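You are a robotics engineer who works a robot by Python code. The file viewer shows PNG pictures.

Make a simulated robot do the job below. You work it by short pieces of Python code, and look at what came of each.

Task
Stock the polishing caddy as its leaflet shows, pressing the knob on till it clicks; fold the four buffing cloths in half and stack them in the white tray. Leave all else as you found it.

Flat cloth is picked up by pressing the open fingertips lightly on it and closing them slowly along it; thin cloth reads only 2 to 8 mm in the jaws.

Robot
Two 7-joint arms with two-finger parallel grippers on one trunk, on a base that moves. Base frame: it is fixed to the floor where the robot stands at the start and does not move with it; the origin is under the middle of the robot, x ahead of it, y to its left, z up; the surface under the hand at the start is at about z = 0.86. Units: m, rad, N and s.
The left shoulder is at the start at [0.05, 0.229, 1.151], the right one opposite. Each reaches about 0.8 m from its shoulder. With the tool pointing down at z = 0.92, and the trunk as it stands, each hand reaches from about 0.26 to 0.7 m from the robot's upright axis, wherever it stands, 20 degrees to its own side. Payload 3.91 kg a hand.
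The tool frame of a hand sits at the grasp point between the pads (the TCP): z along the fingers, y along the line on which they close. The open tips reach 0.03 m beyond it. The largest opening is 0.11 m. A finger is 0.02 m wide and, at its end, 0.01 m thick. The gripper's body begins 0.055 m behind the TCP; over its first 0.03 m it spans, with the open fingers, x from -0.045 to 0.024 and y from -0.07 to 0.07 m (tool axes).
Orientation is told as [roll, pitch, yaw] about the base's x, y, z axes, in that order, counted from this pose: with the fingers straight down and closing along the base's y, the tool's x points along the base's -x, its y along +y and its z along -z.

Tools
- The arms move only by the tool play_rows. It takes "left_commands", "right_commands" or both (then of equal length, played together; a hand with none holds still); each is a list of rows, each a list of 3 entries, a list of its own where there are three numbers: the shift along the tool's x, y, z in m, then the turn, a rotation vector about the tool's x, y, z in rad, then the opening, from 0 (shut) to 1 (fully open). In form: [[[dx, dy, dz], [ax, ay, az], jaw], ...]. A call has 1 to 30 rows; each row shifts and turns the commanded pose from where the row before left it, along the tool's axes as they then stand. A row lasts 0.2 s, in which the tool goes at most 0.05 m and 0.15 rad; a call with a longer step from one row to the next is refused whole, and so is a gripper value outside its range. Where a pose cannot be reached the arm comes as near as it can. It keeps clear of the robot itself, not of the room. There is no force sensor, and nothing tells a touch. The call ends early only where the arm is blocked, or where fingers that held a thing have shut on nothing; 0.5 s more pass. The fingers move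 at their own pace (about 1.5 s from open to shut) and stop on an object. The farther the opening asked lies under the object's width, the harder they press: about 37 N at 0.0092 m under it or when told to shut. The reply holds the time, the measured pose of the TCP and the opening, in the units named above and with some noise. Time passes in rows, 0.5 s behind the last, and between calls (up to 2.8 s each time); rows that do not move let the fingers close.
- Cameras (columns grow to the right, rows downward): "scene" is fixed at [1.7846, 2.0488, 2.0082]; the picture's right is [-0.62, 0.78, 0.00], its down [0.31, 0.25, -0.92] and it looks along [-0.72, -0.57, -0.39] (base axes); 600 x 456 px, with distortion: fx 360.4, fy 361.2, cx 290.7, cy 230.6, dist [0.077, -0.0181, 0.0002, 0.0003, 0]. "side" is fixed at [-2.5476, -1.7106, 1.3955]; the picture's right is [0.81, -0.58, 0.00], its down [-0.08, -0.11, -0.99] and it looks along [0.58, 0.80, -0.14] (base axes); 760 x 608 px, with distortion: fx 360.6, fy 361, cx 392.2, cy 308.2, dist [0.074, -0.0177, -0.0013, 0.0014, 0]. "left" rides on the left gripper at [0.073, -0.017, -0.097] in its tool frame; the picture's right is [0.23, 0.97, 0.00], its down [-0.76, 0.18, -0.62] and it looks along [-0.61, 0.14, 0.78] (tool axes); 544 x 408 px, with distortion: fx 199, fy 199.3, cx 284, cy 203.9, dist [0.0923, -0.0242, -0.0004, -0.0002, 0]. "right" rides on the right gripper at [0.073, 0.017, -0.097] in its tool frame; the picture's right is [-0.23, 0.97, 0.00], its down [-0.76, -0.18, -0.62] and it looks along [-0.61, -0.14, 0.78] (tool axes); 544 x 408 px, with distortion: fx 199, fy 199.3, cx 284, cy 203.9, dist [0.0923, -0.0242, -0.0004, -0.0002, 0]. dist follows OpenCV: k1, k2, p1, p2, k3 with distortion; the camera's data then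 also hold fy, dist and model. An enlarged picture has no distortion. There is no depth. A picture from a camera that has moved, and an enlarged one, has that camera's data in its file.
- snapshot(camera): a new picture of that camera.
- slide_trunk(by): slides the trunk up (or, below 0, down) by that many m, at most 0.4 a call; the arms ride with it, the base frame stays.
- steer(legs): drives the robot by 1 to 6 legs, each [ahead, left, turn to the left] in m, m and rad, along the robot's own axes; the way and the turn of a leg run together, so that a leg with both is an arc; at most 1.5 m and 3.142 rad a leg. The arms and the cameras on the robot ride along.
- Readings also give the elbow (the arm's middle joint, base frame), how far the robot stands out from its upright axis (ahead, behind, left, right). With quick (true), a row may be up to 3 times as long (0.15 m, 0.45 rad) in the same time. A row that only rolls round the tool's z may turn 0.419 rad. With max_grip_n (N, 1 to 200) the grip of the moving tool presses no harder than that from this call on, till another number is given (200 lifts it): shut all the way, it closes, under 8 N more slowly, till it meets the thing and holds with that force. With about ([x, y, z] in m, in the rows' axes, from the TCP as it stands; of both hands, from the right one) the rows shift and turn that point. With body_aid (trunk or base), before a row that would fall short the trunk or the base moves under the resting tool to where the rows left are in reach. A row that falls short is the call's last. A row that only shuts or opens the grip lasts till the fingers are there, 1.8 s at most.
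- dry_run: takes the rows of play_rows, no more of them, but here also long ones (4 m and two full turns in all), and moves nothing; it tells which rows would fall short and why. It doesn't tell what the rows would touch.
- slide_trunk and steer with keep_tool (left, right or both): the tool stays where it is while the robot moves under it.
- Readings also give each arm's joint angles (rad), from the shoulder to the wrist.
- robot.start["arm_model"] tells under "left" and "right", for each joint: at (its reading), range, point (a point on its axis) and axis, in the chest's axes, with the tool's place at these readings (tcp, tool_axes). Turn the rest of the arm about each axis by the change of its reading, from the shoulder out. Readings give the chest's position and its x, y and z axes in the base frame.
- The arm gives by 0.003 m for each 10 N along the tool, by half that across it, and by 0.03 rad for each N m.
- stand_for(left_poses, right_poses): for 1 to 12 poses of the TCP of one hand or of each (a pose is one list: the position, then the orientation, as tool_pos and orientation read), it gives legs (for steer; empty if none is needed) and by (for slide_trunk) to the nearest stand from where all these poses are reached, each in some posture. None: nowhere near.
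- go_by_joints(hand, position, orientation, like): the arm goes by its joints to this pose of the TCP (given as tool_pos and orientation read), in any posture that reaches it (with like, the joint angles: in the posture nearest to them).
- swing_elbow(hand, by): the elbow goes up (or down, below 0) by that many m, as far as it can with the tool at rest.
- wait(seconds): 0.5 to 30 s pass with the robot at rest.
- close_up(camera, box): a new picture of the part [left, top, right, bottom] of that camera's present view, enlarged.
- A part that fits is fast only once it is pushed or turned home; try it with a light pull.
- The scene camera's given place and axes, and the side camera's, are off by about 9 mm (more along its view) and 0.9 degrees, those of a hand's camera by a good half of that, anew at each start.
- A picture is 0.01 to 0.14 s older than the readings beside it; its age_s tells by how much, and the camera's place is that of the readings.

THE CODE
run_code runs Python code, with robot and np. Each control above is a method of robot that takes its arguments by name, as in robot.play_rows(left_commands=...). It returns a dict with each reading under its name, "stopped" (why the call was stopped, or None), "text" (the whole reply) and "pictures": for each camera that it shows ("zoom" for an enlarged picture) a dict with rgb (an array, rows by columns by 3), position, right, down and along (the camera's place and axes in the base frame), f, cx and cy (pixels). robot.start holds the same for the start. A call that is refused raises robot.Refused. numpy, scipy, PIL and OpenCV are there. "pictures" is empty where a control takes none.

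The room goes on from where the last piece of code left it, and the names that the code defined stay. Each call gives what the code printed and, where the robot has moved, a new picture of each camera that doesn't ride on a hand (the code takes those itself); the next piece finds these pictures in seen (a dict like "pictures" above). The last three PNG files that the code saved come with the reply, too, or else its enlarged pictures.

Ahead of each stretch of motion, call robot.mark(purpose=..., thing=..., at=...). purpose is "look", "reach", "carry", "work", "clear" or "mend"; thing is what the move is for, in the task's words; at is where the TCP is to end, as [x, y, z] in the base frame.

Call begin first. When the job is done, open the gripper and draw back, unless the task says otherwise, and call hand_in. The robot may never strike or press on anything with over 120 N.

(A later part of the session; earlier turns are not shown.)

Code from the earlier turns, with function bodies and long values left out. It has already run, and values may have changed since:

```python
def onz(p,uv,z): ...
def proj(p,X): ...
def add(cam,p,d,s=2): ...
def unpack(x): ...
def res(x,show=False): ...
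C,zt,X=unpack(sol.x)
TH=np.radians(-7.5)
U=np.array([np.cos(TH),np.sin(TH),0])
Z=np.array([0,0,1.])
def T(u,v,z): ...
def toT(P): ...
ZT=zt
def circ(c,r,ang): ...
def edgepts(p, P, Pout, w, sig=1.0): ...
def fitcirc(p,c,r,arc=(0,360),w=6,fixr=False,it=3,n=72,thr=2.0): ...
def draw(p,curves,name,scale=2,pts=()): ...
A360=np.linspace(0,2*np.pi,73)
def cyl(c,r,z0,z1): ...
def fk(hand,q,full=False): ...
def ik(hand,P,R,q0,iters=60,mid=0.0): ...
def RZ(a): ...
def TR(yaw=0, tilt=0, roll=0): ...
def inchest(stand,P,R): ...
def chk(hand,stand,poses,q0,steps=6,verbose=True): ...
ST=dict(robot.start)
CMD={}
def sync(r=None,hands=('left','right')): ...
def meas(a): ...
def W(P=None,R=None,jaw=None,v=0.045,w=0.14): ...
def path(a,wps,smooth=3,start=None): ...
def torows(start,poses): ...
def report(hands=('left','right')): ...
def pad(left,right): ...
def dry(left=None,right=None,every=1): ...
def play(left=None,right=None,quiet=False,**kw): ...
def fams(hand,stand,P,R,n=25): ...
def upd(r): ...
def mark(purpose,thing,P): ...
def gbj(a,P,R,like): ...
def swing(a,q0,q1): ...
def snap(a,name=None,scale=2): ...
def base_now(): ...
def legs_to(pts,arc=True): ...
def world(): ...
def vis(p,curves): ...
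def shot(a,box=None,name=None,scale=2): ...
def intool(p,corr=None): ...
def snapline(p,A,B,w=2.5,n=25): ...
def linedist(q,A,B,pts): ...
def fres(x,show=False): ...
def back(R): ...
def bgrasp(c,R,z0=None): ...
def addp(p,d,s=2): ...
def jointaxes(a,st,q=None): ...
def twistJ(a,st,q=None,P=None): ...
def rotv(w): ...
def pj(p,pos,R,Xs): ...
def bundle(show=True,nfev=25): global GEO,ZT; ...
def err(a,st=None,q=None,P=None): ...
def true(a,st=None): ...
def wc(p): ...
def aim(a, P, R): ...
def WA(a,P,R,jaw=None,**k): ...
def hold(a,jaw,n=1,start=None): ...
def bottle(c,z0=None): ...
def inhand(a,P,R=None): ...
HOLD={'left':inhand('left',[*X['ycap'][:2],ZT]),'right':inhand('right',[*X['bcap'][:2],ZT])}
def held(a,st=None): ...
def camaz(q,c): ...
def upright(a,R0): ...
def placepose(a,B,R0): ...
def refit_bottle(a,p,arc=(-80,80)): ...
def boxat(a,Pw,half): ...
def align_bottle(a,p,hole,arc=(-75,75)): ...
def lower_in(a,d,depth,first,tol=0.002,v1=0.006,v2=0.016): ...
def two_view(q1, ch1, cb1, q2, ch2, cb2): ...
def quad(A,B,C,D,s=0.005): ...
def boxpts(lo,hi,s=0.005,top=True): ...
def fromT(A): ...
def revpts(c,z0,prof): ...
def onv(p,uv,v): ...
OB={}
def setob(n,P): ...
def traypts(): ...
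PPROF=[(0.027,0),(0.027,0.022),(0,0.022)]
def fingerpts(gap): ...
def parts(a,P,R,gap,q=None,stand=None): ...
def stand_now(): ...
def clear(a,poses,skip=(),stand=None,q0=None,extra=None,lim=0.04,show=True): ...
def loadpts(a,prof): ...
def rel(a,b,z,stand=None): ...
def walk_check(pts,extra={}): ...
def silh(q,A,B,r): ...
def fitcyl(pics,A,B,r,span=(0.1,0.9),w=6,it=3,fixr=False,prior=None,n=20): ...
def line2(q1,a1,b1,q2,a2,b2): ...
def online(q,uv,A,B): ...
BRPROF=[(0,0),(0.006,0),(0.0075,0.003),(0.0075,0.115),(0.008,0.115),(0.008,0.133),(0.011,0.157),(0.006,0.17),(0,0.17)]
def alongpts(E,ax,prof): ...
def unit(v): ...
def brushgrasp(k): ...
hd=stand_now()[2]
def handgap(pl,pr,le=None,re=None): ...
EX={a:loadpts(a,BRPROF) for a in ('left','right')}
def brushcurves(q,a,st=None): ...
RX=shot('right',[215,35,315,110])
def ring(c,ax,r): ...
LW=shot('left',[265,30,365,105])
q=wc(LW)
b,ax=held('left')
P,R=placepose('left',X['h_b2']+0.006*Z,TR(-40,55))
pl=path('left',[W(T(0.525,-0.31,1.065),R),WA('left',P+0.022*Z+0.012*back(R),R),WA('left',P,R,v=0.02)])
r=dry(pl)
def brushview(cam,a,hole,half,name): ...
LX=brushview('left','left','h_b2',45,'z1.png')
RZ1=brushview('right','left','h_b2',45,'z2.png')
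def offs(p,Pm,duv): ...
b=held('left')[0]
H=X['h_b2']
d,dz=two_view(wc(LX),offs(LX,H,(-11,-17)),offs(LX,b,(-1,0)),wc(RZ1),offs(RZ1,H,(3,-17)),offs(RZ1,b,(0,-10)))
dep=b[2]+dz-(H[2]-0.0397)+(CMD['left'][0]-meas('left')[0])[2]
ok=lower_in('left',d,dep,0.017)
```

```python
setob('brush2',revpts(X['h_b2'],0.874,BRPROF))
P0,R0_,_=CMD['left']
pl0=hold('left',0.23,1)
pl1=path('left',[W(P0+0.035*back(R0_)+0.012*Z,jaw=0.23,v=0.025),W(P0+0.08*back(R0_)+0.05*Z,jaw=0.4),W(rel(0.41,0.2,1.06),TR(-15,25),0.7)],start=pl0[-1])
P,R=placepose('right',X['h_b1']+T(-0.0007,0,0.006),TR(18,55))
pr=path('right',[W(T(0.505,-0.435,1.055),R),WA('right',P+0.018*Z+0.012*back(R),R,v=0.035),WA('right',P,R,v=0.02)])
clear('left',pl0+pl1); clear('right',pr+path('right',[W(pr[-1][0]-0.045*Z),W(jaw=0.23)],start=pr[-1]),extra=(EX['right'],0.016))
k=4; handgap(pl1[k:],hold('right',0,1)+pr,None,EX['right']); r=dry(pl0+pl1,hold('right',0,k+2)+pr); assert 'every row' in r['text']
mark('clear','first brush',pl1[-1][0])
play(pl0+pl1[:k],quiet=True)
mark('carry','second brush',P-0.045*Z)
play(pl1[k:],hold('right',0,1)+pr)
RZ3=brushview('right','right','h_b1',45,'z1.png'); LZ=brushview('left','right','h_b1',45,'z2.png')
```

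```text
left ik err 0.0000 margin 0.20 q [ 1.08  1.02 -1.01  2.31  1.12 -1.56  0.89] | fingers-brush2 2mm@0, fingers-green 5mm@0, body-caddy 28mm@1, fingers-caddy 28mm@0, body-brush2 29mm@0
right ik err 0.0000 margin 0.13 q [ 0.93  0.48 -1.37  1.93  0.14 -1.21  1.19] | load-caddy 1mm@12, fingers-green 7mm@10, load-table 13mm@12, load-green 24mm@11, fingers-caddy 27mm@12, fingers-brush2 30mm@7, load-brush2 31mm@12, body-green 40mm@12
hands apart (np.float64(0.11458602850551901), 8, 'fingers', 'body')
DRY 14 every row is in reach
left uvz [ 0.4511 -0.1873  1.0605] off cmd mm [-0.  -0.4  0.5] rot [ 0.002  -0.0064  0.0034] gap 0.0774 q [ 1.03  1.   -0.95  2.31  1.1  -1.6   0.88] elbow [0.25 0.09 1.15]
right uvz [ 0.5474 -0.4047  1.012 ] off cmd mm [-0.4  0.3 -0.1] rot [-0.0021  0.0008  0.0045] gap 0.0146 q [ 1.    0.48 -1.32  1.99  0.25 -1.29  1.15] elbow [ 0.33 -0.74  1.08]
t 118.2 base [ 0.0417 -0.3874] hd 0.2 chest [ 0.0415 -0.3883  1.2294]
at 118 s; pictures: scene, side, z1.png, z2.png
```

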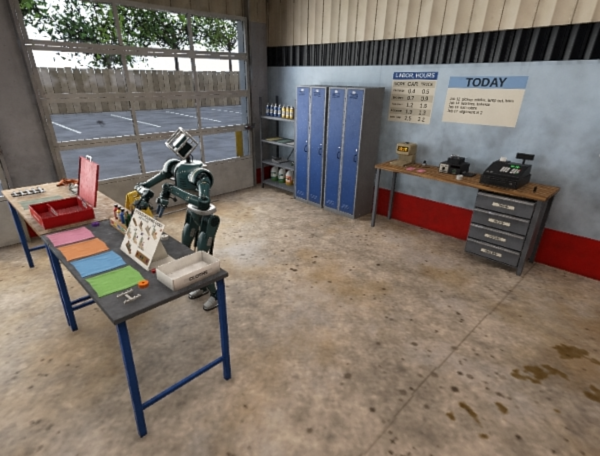

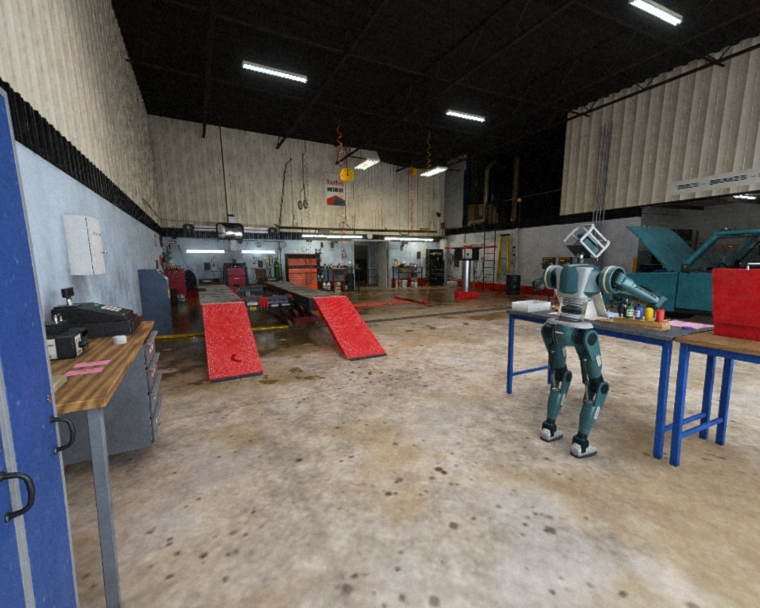

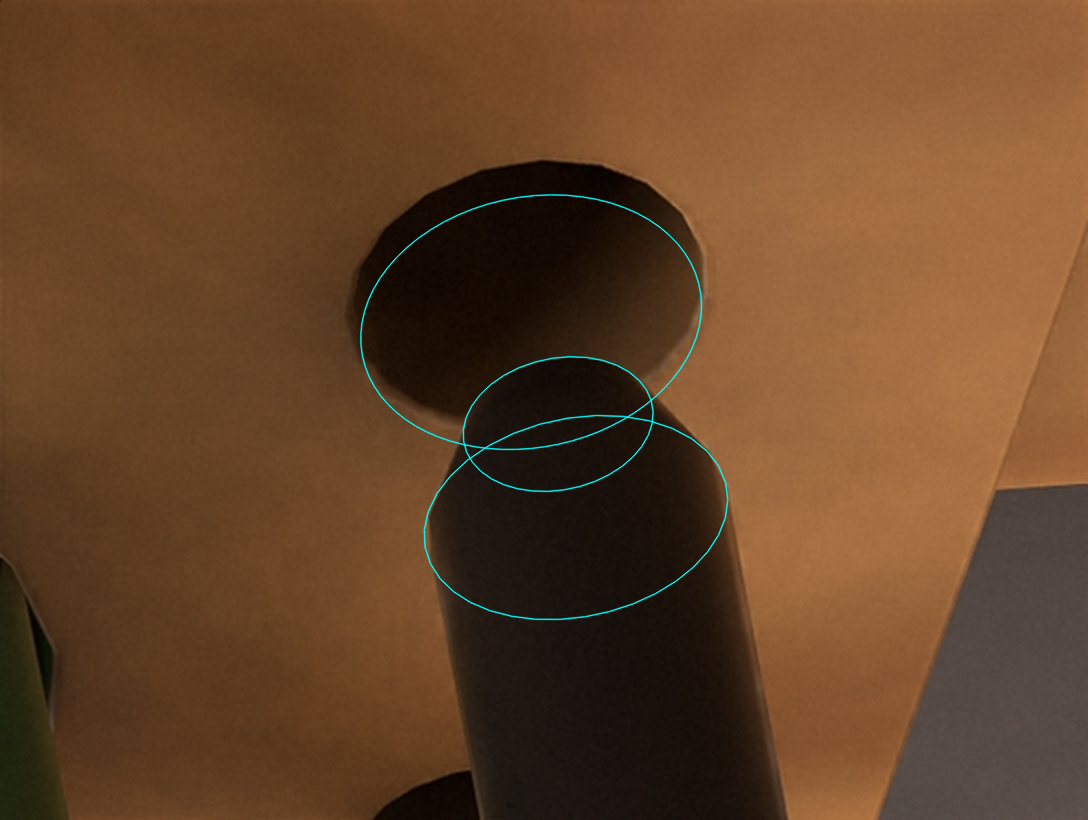

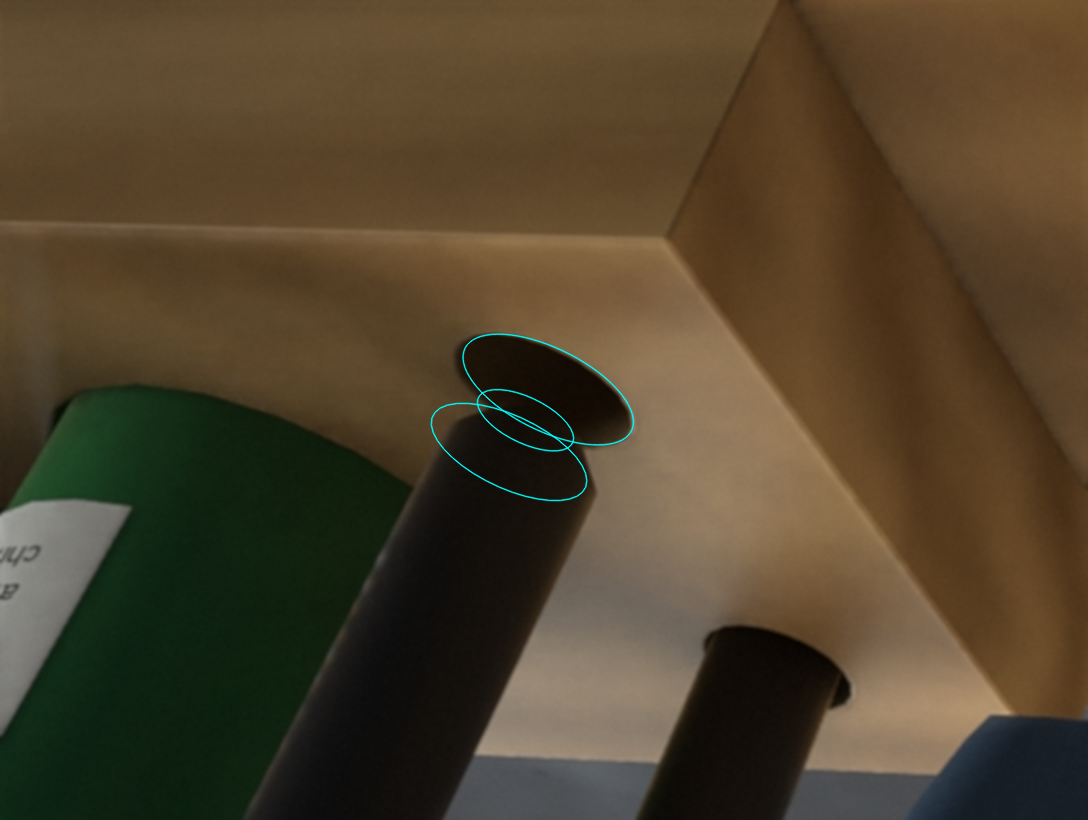

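```python
b=held('right')[0]; H=X['h_b1']
d,dz=two_view(wc(RZ3),offs(RZ3,H,(-5,-29)),offs(RZ3,b,(0,0)),wc(LZ),offs(LZ,H,(-5,-1)),offs(LZ,b,(11,10))); print(toT(d)*1000,dz*1000)
dep=b[2]+dz-(H[2]-0.0395)+(CMD['right'][0]-meas('right')[0])[2]
mark('carry','second brush',CMD['right'][0]-dep*Z)
ok=lower_in('right',d*0.9,dep,0.017); print(ok,toT(held('right')[0]))
RZ4=shot('right',[120,0,440,240],'z1.png'); LZ2=shot('left',[60,40,400,260],'z2.png')
setob('brush1',revpts(X['h_b1'],0.874,BRPROF))
P0,R0_,_=CMD['right']
pr0=hold('right',0.23,1)
pr1=path('right',[W(P0+0.035*back(R0_)+0.012*Z,jaw=0.23,v=0.025),W(P0+0.07*back(R0_)+0.04*Z,jaw=0.4),W(rel(0.39,-0.17,1.08),TR(5,22),0.7)],start=pr0[-1])
clear('right',pr0+pr1); dry(right=pr0+pr1)
def padgrasp(c,R,z0=None,low=0.007):
    # tips end 'low' above the pad's foot, their middle on the pad's axis
    z0=ZT if z0 is None else z0; tilt=np.arccos(-R[2,2])
    return np.array([c[0],c[1],z0+low+0.01*np.sin(tilt)+0.006*np.cos(tilt)])-0.0235*R[:,2]
for st5,yaw,tl in (((0.16,0.20,-20,1.23),10,10),((0.16,0.20,-20,1.23),25,12),((0.15,0.16,-25,1.23),15,10),((0.16,0.20,-20,1.23),-10,5)):
    R=TR(yaw,tl); g=padgrasp(X['orange'],R); Rb=RZ(TH+np.radians(st5[2])); Pc,Rc=inchest(stand_now(),*CMD['left'][:2])
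    s0=(T(st5[0],st5[1],st5[3])+Rb@Pc,Rb@Rc,0.7)
    p=path('left',[W(T(0.72,0.36,1.02),R),W(g+0.06*Z-0.005*U),W(g,v=0.02)],start=s0); print(st5,yaw,tl,toT(s0[0])); clear('left',p,stand=st5)
```

```text
[-1.0042 -0.6772  0.    ] -0.24941963792864996
right uvz [ 0.5461 -0.4052  0.9948] off cmd mm [-0.7  0.3 -0.3] rot [-0.0021  0.0008  0.0045] gap 0.0146 q [ 0.97  0.48 -1.33  1.98  0.2  -1.26  1.16] elbow [ 0.33 -0.74  1.07]
t 119.5 base [ 0.0417 -0.3874] hd 0.2 chest [ 0.0417 -0.3884  1.2294]
right uvz [ 0.5463 -0.406   0.9668] off cmd mm [-0.5 -0.5 -0.1] rot [-0.0015 -0.0011  0.0035] gap 0.0146 q [ 0.93  0.49 -1.37  1.93  0.14 -1.21  1.19] elbow [ 0.32 -0.74  1.06]
t 120.6 base [ 0.0417 -0.3874] hd 0.2 chest [ 0.0417 -0.3884  1.2291]
True [ 0.5624 -0.3985  0.8745]
right ik err 0.0000 margin 0.15 q [ 1.31  0.9  -1.18  2.34  1.21 -1.71  1.25] | fingers-brush1 3mm@0, fingers-green 7mm@0, fingers-caddy 26mm@0, body-brush1 28mm@0, fingers-brush2 32mm@0
DRY 11 every row is in reach
(0.16, 0.2, -20, 1.23) 10 10 [0.6138 0.2479 1.0609]
left ik err 0.0000 margin 0.21 q [ 1.13  0.79 -1.26  1.05  1.18 -1.29  0.79] | body-leaflet 1mm@2, fingers-table 7mm@15, fingers-orange 9mm@14, fingers-leaflet 11mm@2, fingers-tray 20mm@8, camera-tray 28mm@15
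(0.16, 0.2, -20, 1.23) 25 12 [0.6138 0.2479 1.0609]
left ik err 0.0000 margin 0.21 q [ 1.16  0.78 -1.32  1.07  1.14 -1.3   1.11] | body-leaflet 2mm@3, fingers-table 7mm@16, fingers-leaflet 8mm@3, fingers-orange 9mm@16, fingers-tray 14mm@10, body-tray 32mm@16
(0.15, 0.16, -25, 1.23) 15 10 [0.6063 0.1681 1.0609]
left ik err 0.0000 margin 0.21 q [ 1.04  0.97 -1.17  1.1   1.21 -1.28  0.82] | body-leaflet 0mm@2, fingers-leaflet 1mm@1, fingers-table 7mm@16, fingers-orange 9mm@16, wrist-leaflet 15mm@3, fingers-tray 24mm@9, camera-tray 32mm@16
(0.16, 0.2, -20, 1.23) -10 5 [0.6138 0.2479 1.0609]
left ik err 0.0000 margin 0.22 q [ 1.15  0.74 -1.25  0.92  1.28 -1.33  0.33] | body-leaflet 5mm@2, fingers-table 7mm@13, fingers-orange 9mm@10, fingers-leaflet 17mm@2, fingers-tray 27mm@6, camera-tray 31mm@13
at 121 s; pictures: scene, side, z1.png, z2.png
```

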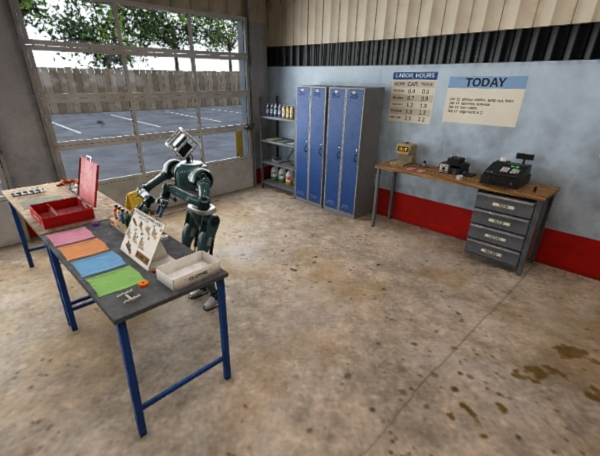

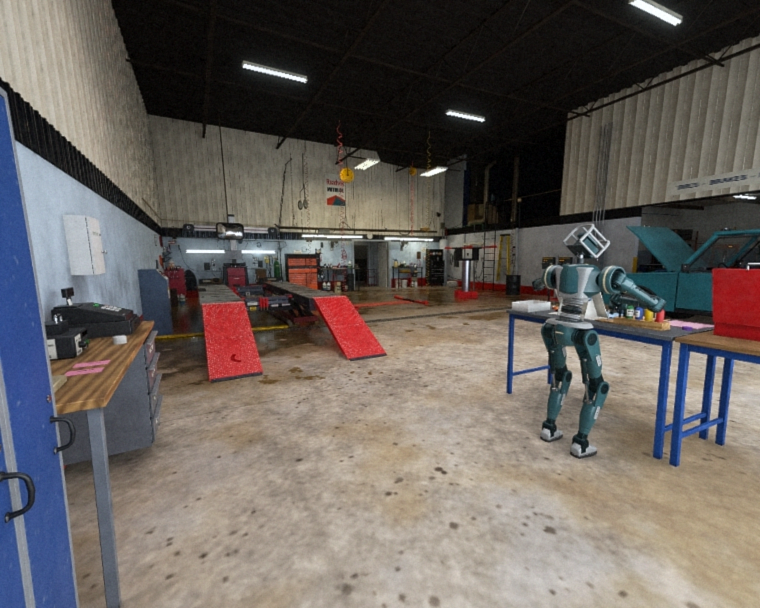

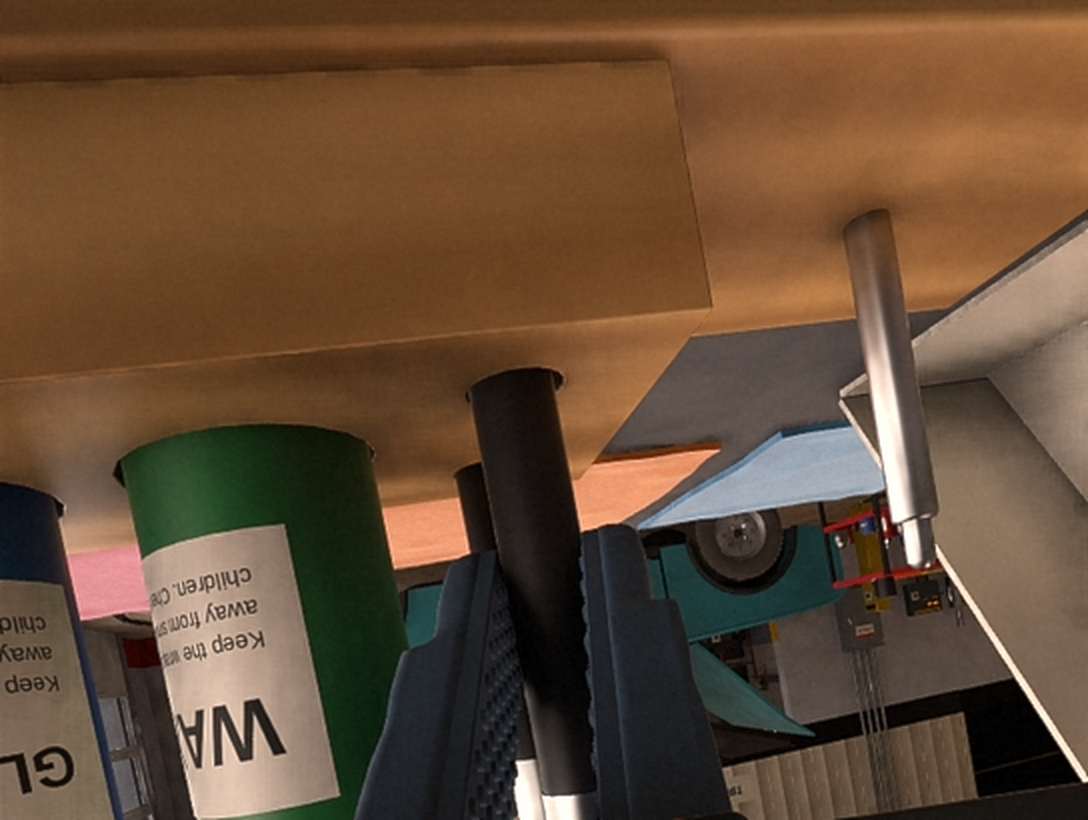

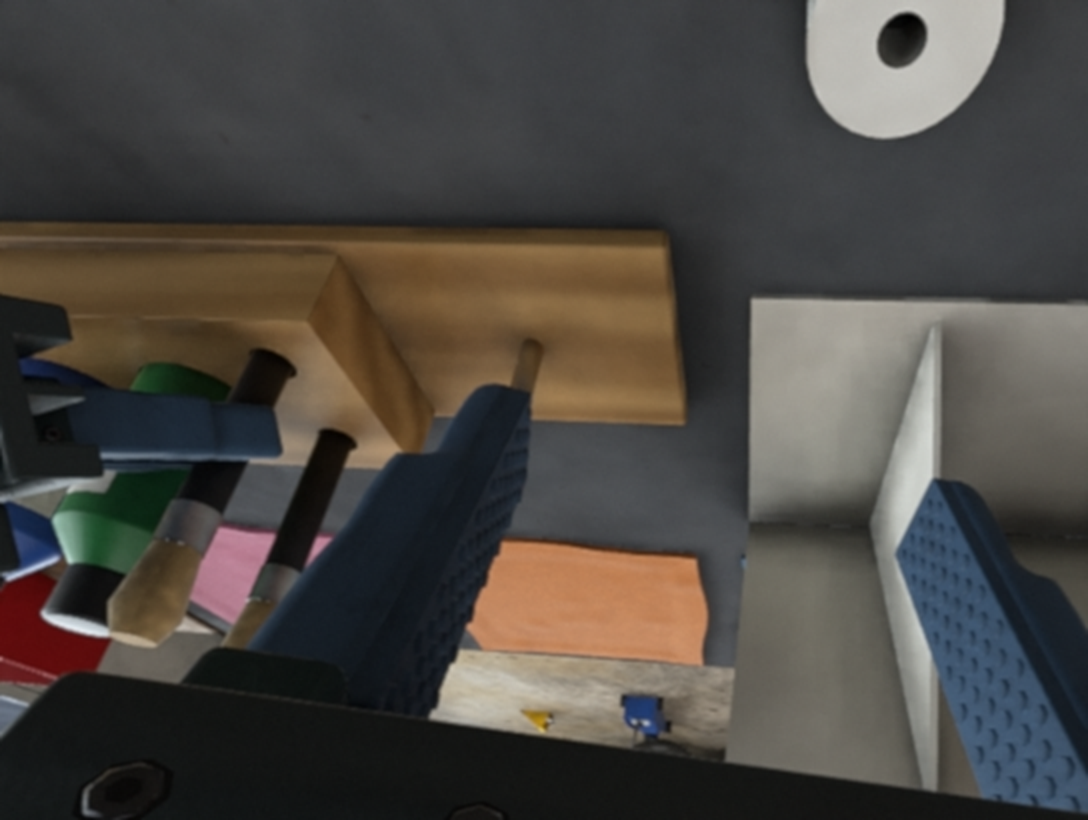

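```python
mark('clear','second brush',pr1[-1][0])
play(right=pr0+pr1)
RZ5=shot('right',[150,20,500,260],'z1.png')
for st5,yaw,tl in (((0.16,0.29,-17,1.23),15,14),((0.16,0.29,-17,1.23),25,14),((0.16,0.29,-17,1.23),0,10)):
    R=TR(yaw,tl); g=padgrasp(X['orange'],R); Rb=RZ(TH+np.radians(st5[2])); Pc,Rc=inchest(stand_now(),*CMD['left'][:2])
    s0=(T(st5[0],st5[1],st5[3])+Rb@Pc,Rb@Rc,0.7)
    p=path('left',[W(T(0.74,0.37,1.03),R),W(g+0.075*Z-0.005*U),W(g,v=0.02)],start=s0); print(st5,yaw,tl,toT(s0[0])); clear('left',p,stand=st5)
lg=walk_check([(0.07,0.17,0),(0.16,0.29,-17)])
```

```text
right uvz [ 0.4317 -0.5571  1.0798] off cmd mm [-0.5  0.1 -0.2] rot [-0.0034 -0.0033  0.0021] gap 0.077 q [ 1.17  0.85 -1.03  2.34  1.15 -1.8   1.21] elbow [ 0.3  -0.84  1.15]
t 123.5 base [ 0.0417 -0.3874] hd 0.2 chest [ 0.0416 -0.3884  1.2295]
(0.16, 0.29, -17, 1.23) 15 14 [0.6108 0.3616 1.0605]
left ik err 0.0000 margin 0.22 q [ 1.22  0.51 -1.38  0.95  1.1  -1.28  1.04] | fingers-table 7mm@15, fingers-orange 9mm@15, camera-tray 28mm@15, fingers-tray 34mm@8, body-tray 36mm@15
(0.16, 0.29, -17, 1.23) 25 14 [0.6108 0.3616 1.0605]
left ik err 0.0000 margin 0.22 q [ 1.24  0.48 -1.42  0.91  1.11 -1.3   1.22] | fingers-table 7mm@16, fingers-orange 9mm@16, body-tray 30mm@16, fingers-tray 32mm@9, camera-tray 40mm@16
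(0.16, 0.29, -17, 1.23) 0 10 [0.6108 0.3616 1.0605]
left ik err 0.0000 margin 0.23 q [ 1.21  0.5  -1.33  0.88  1.17 -1.28  0.69] | fingers-table 7mm@13, fingers-orange 9mm@13, camera-tray 24mm@13, fingers-tray 39mm@6
legs [[0.029, 0.558, -0.003], [0.072, 0.132, -0.297]] axis-table 0.24 axis-leg 0.39
left fingers-tray 90mm@12
right
at 124 s; pictures: scene, side, z1.png
```

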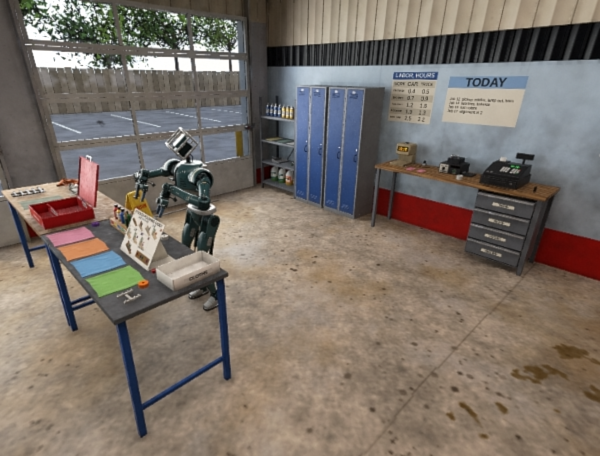

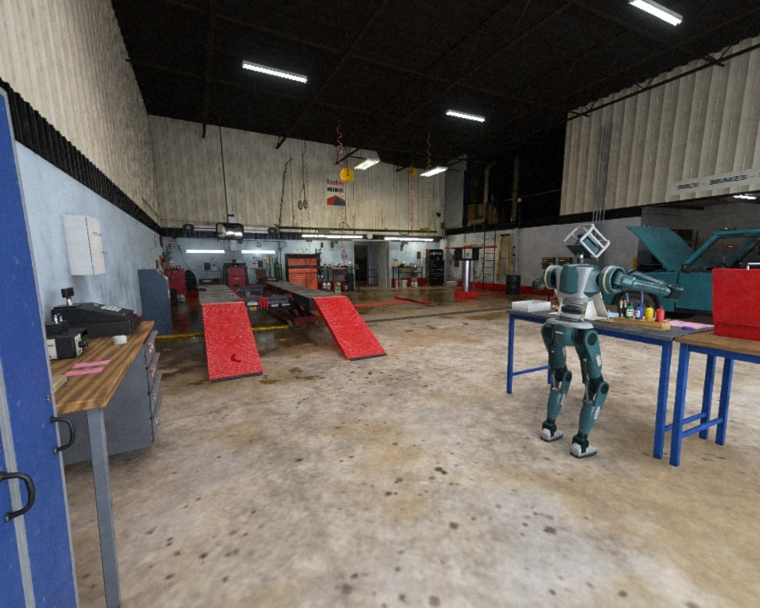

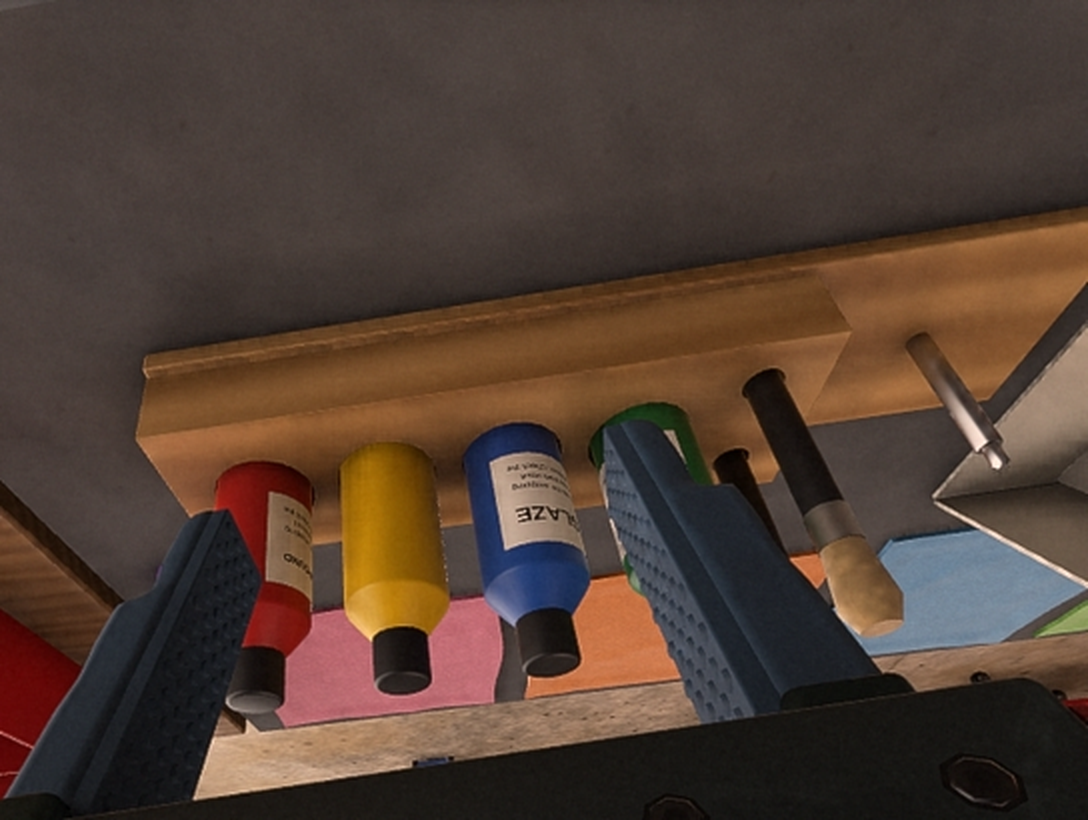

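```python
RoL=TR(15,14); go=padgrasp(X['orange'],RoL,low=0.009)
mark('reach','orange pad',go)
r=upd(robot.steer(legs=lg)); report(['left'])
pl=path('left',[W(T(0.74,0.37,1.03),RoL),WA('left',go+0.07*Z-0.005*U,RoL,0.68)])
pl2=path('left',[WA('left',go,RoL,0.68,v=0.02)],start=pl[-1])
clear('left',pl+pl2); r=dry(pl+pl2); assert 'every row' in r['text']
play(pl)
L3=shot('left',boxat('left',X['orange'],110)); q=wc(L3)
c,r_,m,n=fitcirc(q,X['orange'],0.027,w=8); c2,r2,m,n=fitcirc(q,c,0.007,w=5); print(toT(c),r_,toT(c2),r2,toT(c-X['orange'])*1000)
draw(q,[circ(c,r_,A360),circ(c2,r2,A360)],'z1.png')
```

```text
left uvz [0.6152 0.3618 1.0598] off cmd mm [0. 0. 0.] rot [0. 0. 0.] gap 0.0774 q [ 1.03  1.   -0.95  2.31  1.1  -1.6   0.88] elbow [0.51 0.69 1.15]
t 130.2 base [0.1613 0.2948] hd -17.1 chest [0.1641 0.2945 1.2296]
left ik err 0.0000 margin 0.22 q [ 1.23  0.54 -1.4   1.    1.12 -1.28  1.08] | fingers-orange 6mm@18, fingers-table 11mm@18, camera-tray 33mm@18, fingers-tray 33mm@8, body-tray 39mm@18
DRY 19 every row is in reach
left uvz [0.8368 0.3738 0.9726] off cmd mm [-0.9  0.6 -0. ] rot [0.0049 0.003  0.0021] gap 0.0744 q [ 1.15  0.54 -1.02  1.14  0.91 -1.57  1.02] elbow [0.57 0.56 1.13]
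t 132.9 base [0.1613 0.2948] hd -17.1 chest [0.1636 0.2943 1.2297]
[0.8483 0.3751 0.8825] 0.026903229107065732 [0.8483 0.3751 0.8825] 0.006914663425997881 [-0.679  -1.3368  0.    ]
at 133 s; pictures: scene, side, z1.png
```

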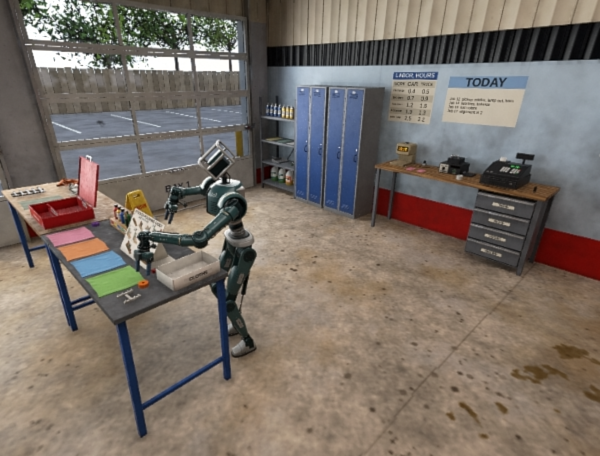

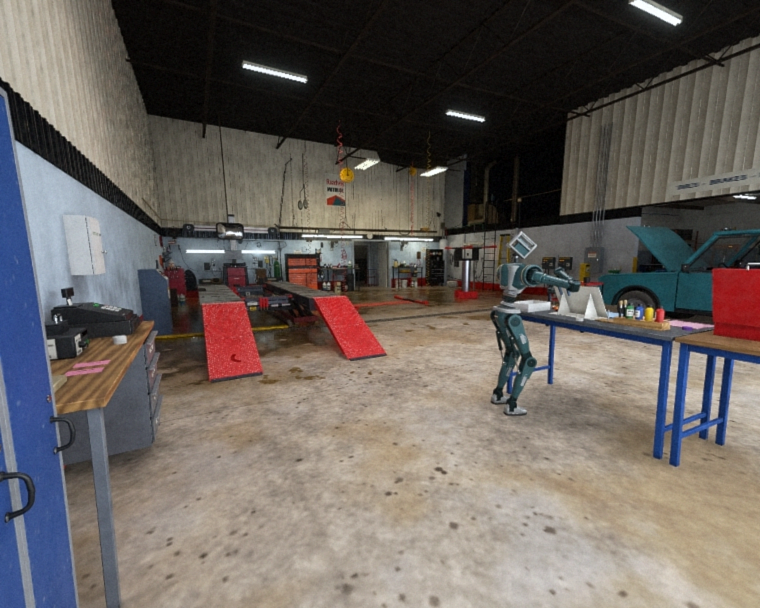

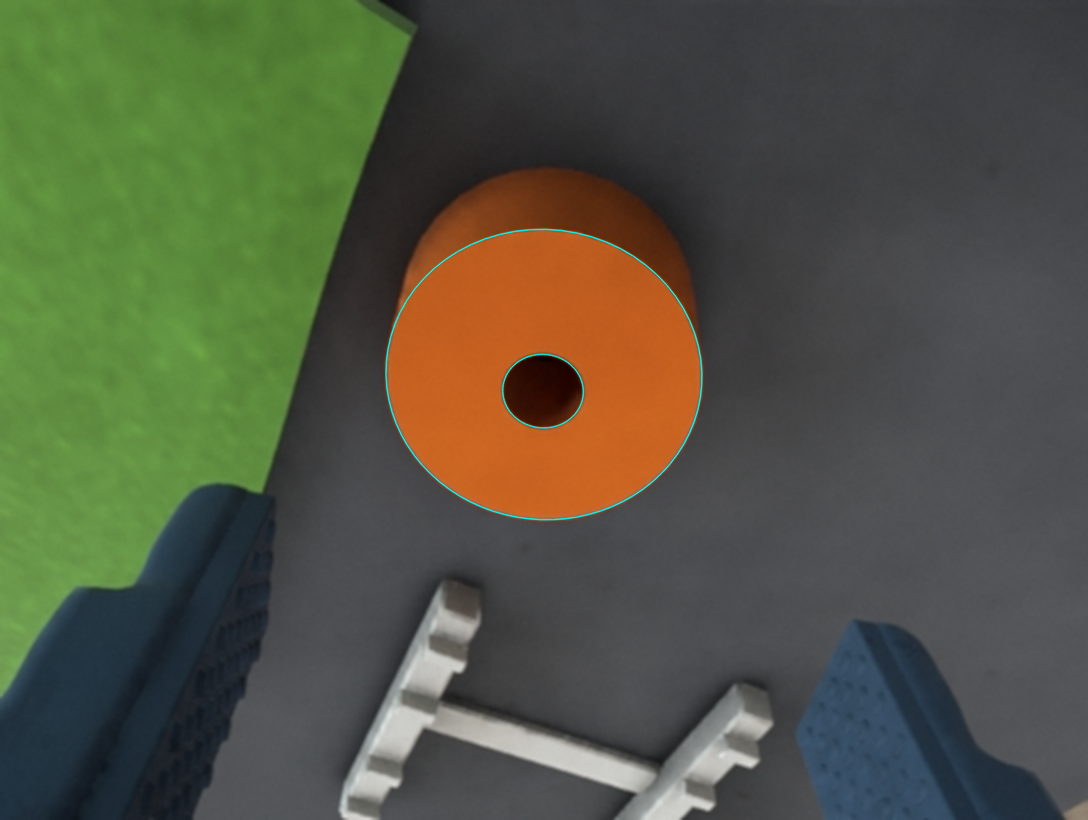

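```python
X['orange'][:2]=c[:2]; go=padgrasp(X['orange'],RoL,low=0.0085)
pl=path('left',[WA('left',go+0.015*Z,RoL,0.64,v=0.025),WA('left',go,RoL,0.64,v=0.012)],smooth=2)
mark('reach','orange pad',go)
play(pl+hold('left',0.64,1,pl[-1])+hold('left',0.38,1,pl[-1]))
def padinhand(a,name,ztop):
    Pt,Rt=true(a); guess=Pt+0.0235*Rt[:,2]; guess[2]=ztop
    p=shot(a,boxat(a,guess,85)); q=wc(p)
    c,r_,m,n=fitcirc(q,guess,0.007,w=10); print('pad hole',toT(c),r_,n,'vs guess',toT(c-guess)*1000)
    draw(q,[circ(c,0.027,A360),circ(c,r_,A360)],name)
    HOLD[a]=inhand(a,c-0.022*Z); print(HOLD[a]); return p
L4=padinhand('left','z1.png',X['orange'][2]); del OB['orange']
assert 0.05<ST['left_finger_gap']<0.056
hd=stand_now()[2]
pl=path('left',[W(CMD['left'][0]+0.05*Z,v=0.03),W(T(0.81,0.375,1.02)),W(rel(0.39,0.2,1.04),upright('left',TR(hd-15,14)))])
pr=path('right',[W(rel(0.39,-0.25,1.13),TR(hd+0,16),0.68,v=0.012)])
clear('left',pl,extra=(loadpts('left',PPROF),0.054)); clear('right',pr); r=dry(pl,pr); assert 'every row' in r['text']
mark('carry','orange pad',X['sp_top']-0.05*Z)
play(pl,pr)
lg=walk_check([(0.08,0.17,0),(0.14,-0.40,0)],{'left':loadpts('left',PPROF)})
```

```text
left uvz [0.8419 0.371  0.9032] off cmd mm [-0.7 -0.7  1. ] rot [ 0.0054  0.0014 -0.0001] gap 0.0436 q [ 1.08  0.48 -1.06  1.    0.87 -1.41  1.  ] elbow [0.56 0.54 1.1 ]
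t 135.1 base [0.1613 0.2948] hd -17.1 chest [0.1634 0.2942 1.2289]
pad hole [0.8476 0.3747 0.8825] 0.006173700669957197 72 vs guess [0.0367 0.2296 0.    ]
(array([0.0041, 0.0001, 0.0403]), array([-0.2419,  0.0055, -0.9703]))
Traceback (most recent call last):
  File "code59", line 13, in <module>
    assert 0.05<ST['left_finger_gap']<0.056
           ^^^^^^^^^^^^^^^^^^^^^^^^^^^^^^^^
AssertionError
at 135 s; pictures: scene, side, z1.png
```

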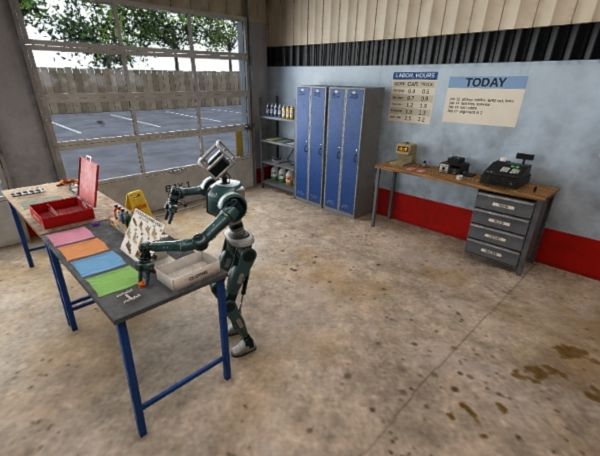

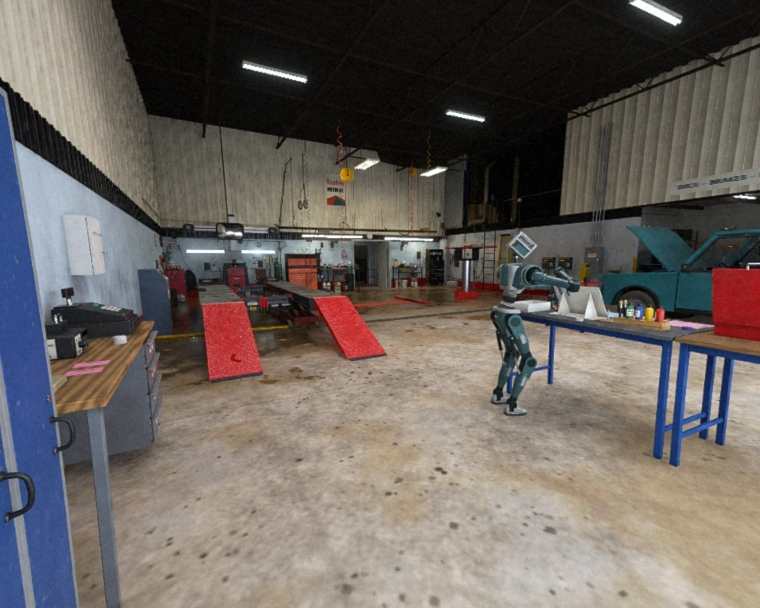

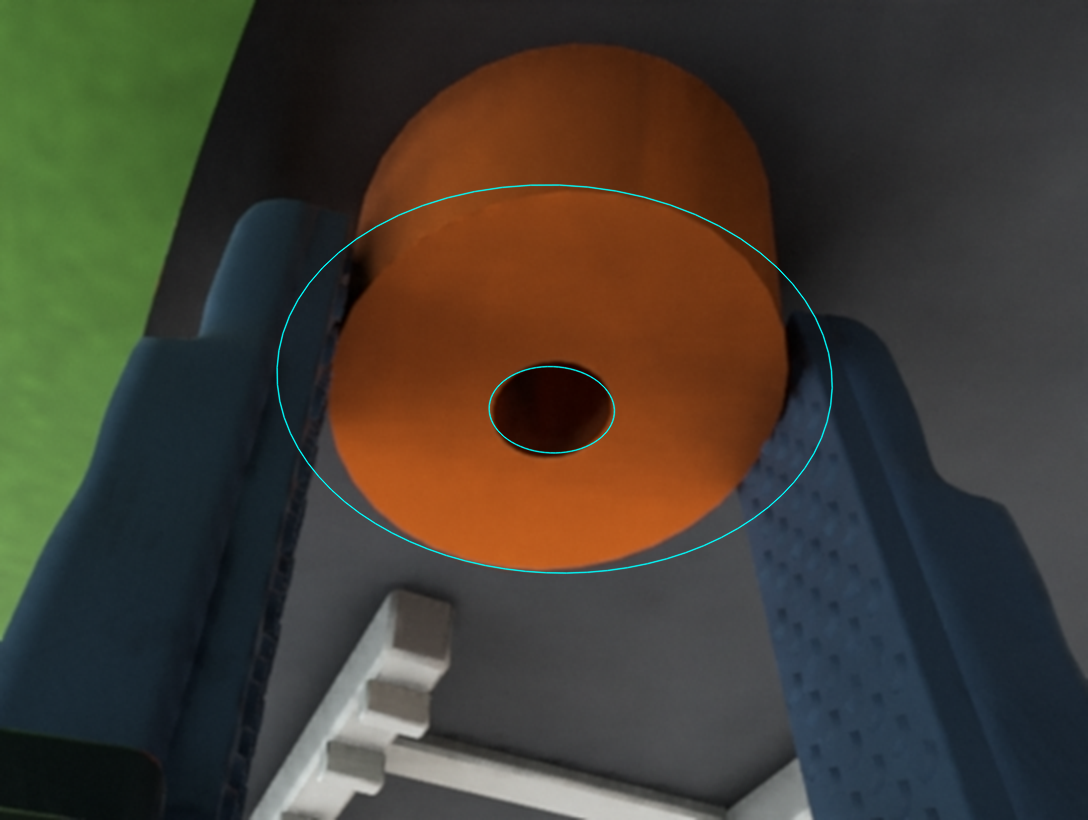

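```python
hd=stand_now()[2]
pl=path('left',[W(CMD['left'][0]+0.05*Z,jaw=0.44,v=0.03),W(T(0.81,0.375,1.02)),W(rel(0.39,0.2,1.04),upright('left',TR(hd-15,14)))])
pr=path('right',[W(rel(0.39,-0.25,1.13),TR(hd+0,16),0.68,v=0.012)])
clear('left',pl,extra=(loadpts('left',PPROF),0.054)); clear('right',pr); r=dry(pl,pr); assert 'every row' in r['text']
mark('carry','orange pad',X['sp_top']-0.05*Z)
play(pl,pr)
lg=walk_check([(0.08,0.17,0),(0.14,-0.40,0)],{'left':loadpts('left',PPROF)})
def padcheck(a,name,half=85):
    b,ax=held(a); top=b+0.022*ax; p=shot(a,boxat(a,top,half)); q=wc(p)
    c,r_,m,n=fitcirc(q,top,0.0065,w=8); print('hole vs held model',toT(c-top)*1000,r_)
    draw(q,[circ(top,0.027,A360),circ(top,0.007,A360),circ(b,0.027,A360)],name); return p,c-top
L5,_=padcheck('left','z1.png')
```

```text
left ik err 0.0000 margin 0.25 q [ 1.3   1.02 -1.29  2.26  1.3  -1.56  0.94] | load-table 8mm@0, fingers-table 16mm@0, load-tray 34mm@4, load-rest 36mm@0, camera-tray 38mm@0
right ik err 0.0000 margin 0.18 q [ 1.66  1.15 -1.35  2.25  1.54 -1.65  1.08] | 
DRY 13 every row is in reach
left uvz [0.5947 0.3676 1.0405] off cmd mm [-0.7 -0.3  0.5] rot [ 0.0018  0.0005 -0.0005] gap 0.0488 q [ 1.03  0.95 -0.98  2.26  1.22 -1.73  0.89] elbow [0.52 0.68 1.14]
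right uvz [ 0.4596 -0.0613  1.1301] off cmd mm [-0.7  0.   0.1] rot [-0.0017 -0.0055 -0.004 ] gap 0.074 q [ 1.29  1.08 -0.93  2.25  1.45 -1.83  1.07] elbow [ 0.21 -0.24  1.2 ]
t 138.3 base [0.1613 0.2948] hd -17.1 chest [0.1635 0.2945 1.2297]
legs [[-0.064, -0.136, 0.305], [0.06, -0.57, 0.0]] axis-table 0.25 axis-leg 0.39
left body-leaflet 53mm@29, load-tray 61mm@3, load-leaflet 62mm@27, fingers-tray 69mm@8, fingers-leaflet 71mm@28, wrist-leaflet 81mm@29, load-caddy 89mm@29
right fingers-brush1 69mm@24, fingers-yellow 82mm@28, fingers-red 82mm@28, fingers-blue 85mm@27, fingers-green 88mm@25
hole vs held model [-5.7256  1.7838  0.    ] 0.006218858657548229
at 138 s; pictures: scene, side, z1.png
```

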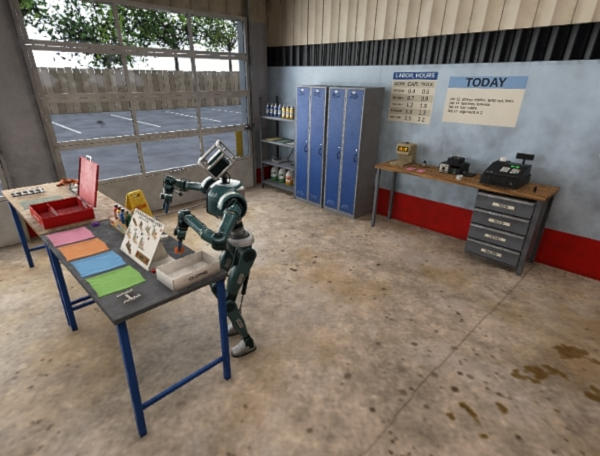

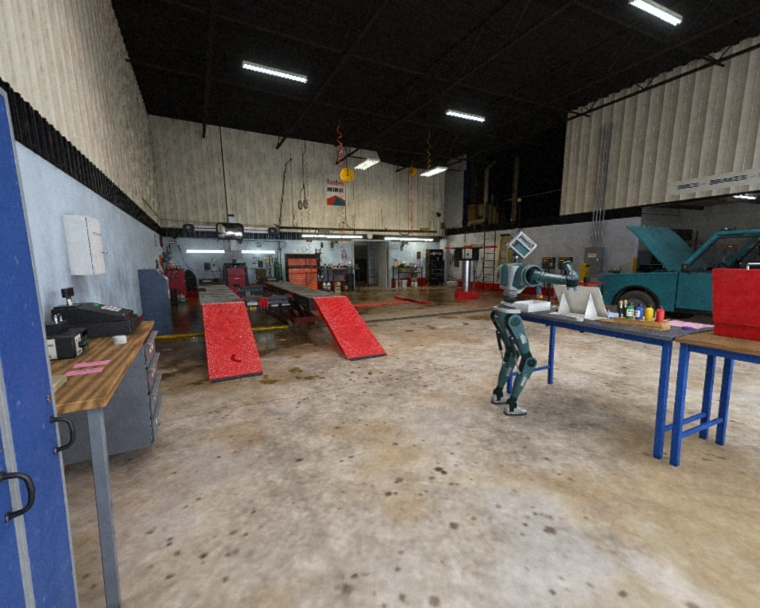

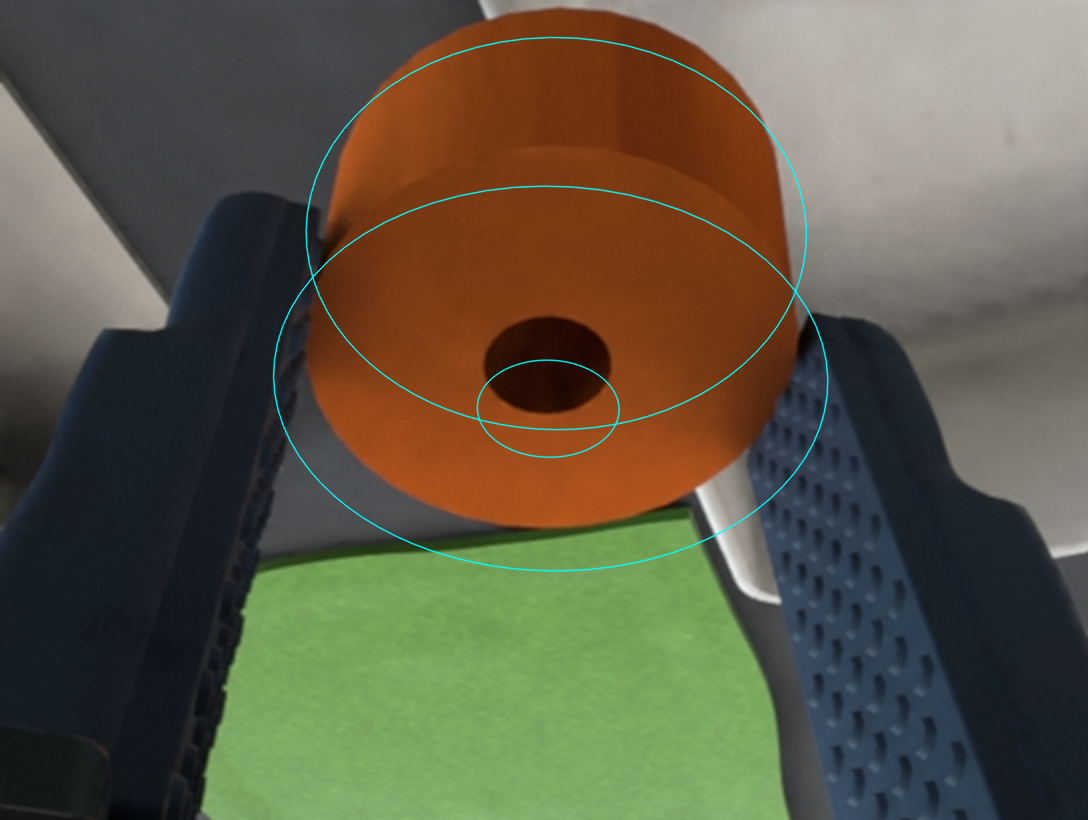

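```python
def padcurves(a,dz=0,st=None):
    b,ax=held(a,st); return [ring(b+dz*Z,ax,0.027),ring(b+0.022*ax+dz*Z,ax,0.027),ring(b+0.022*ax+dz*Z,ax,0.007)]
b=held('left')[0]
for cam,half,nm in (('scene',14,'z1.png'),('side',16,'z2.png'),('left',85,'z3.png')):
    p=shot(cam,boxat(cam,b+0.02*Z,half)); draw(wc(p),padcurves('left',-0.0065),nm)
```

```text
at 138 s; pictures: z1.png, z2.png, z3.png
```

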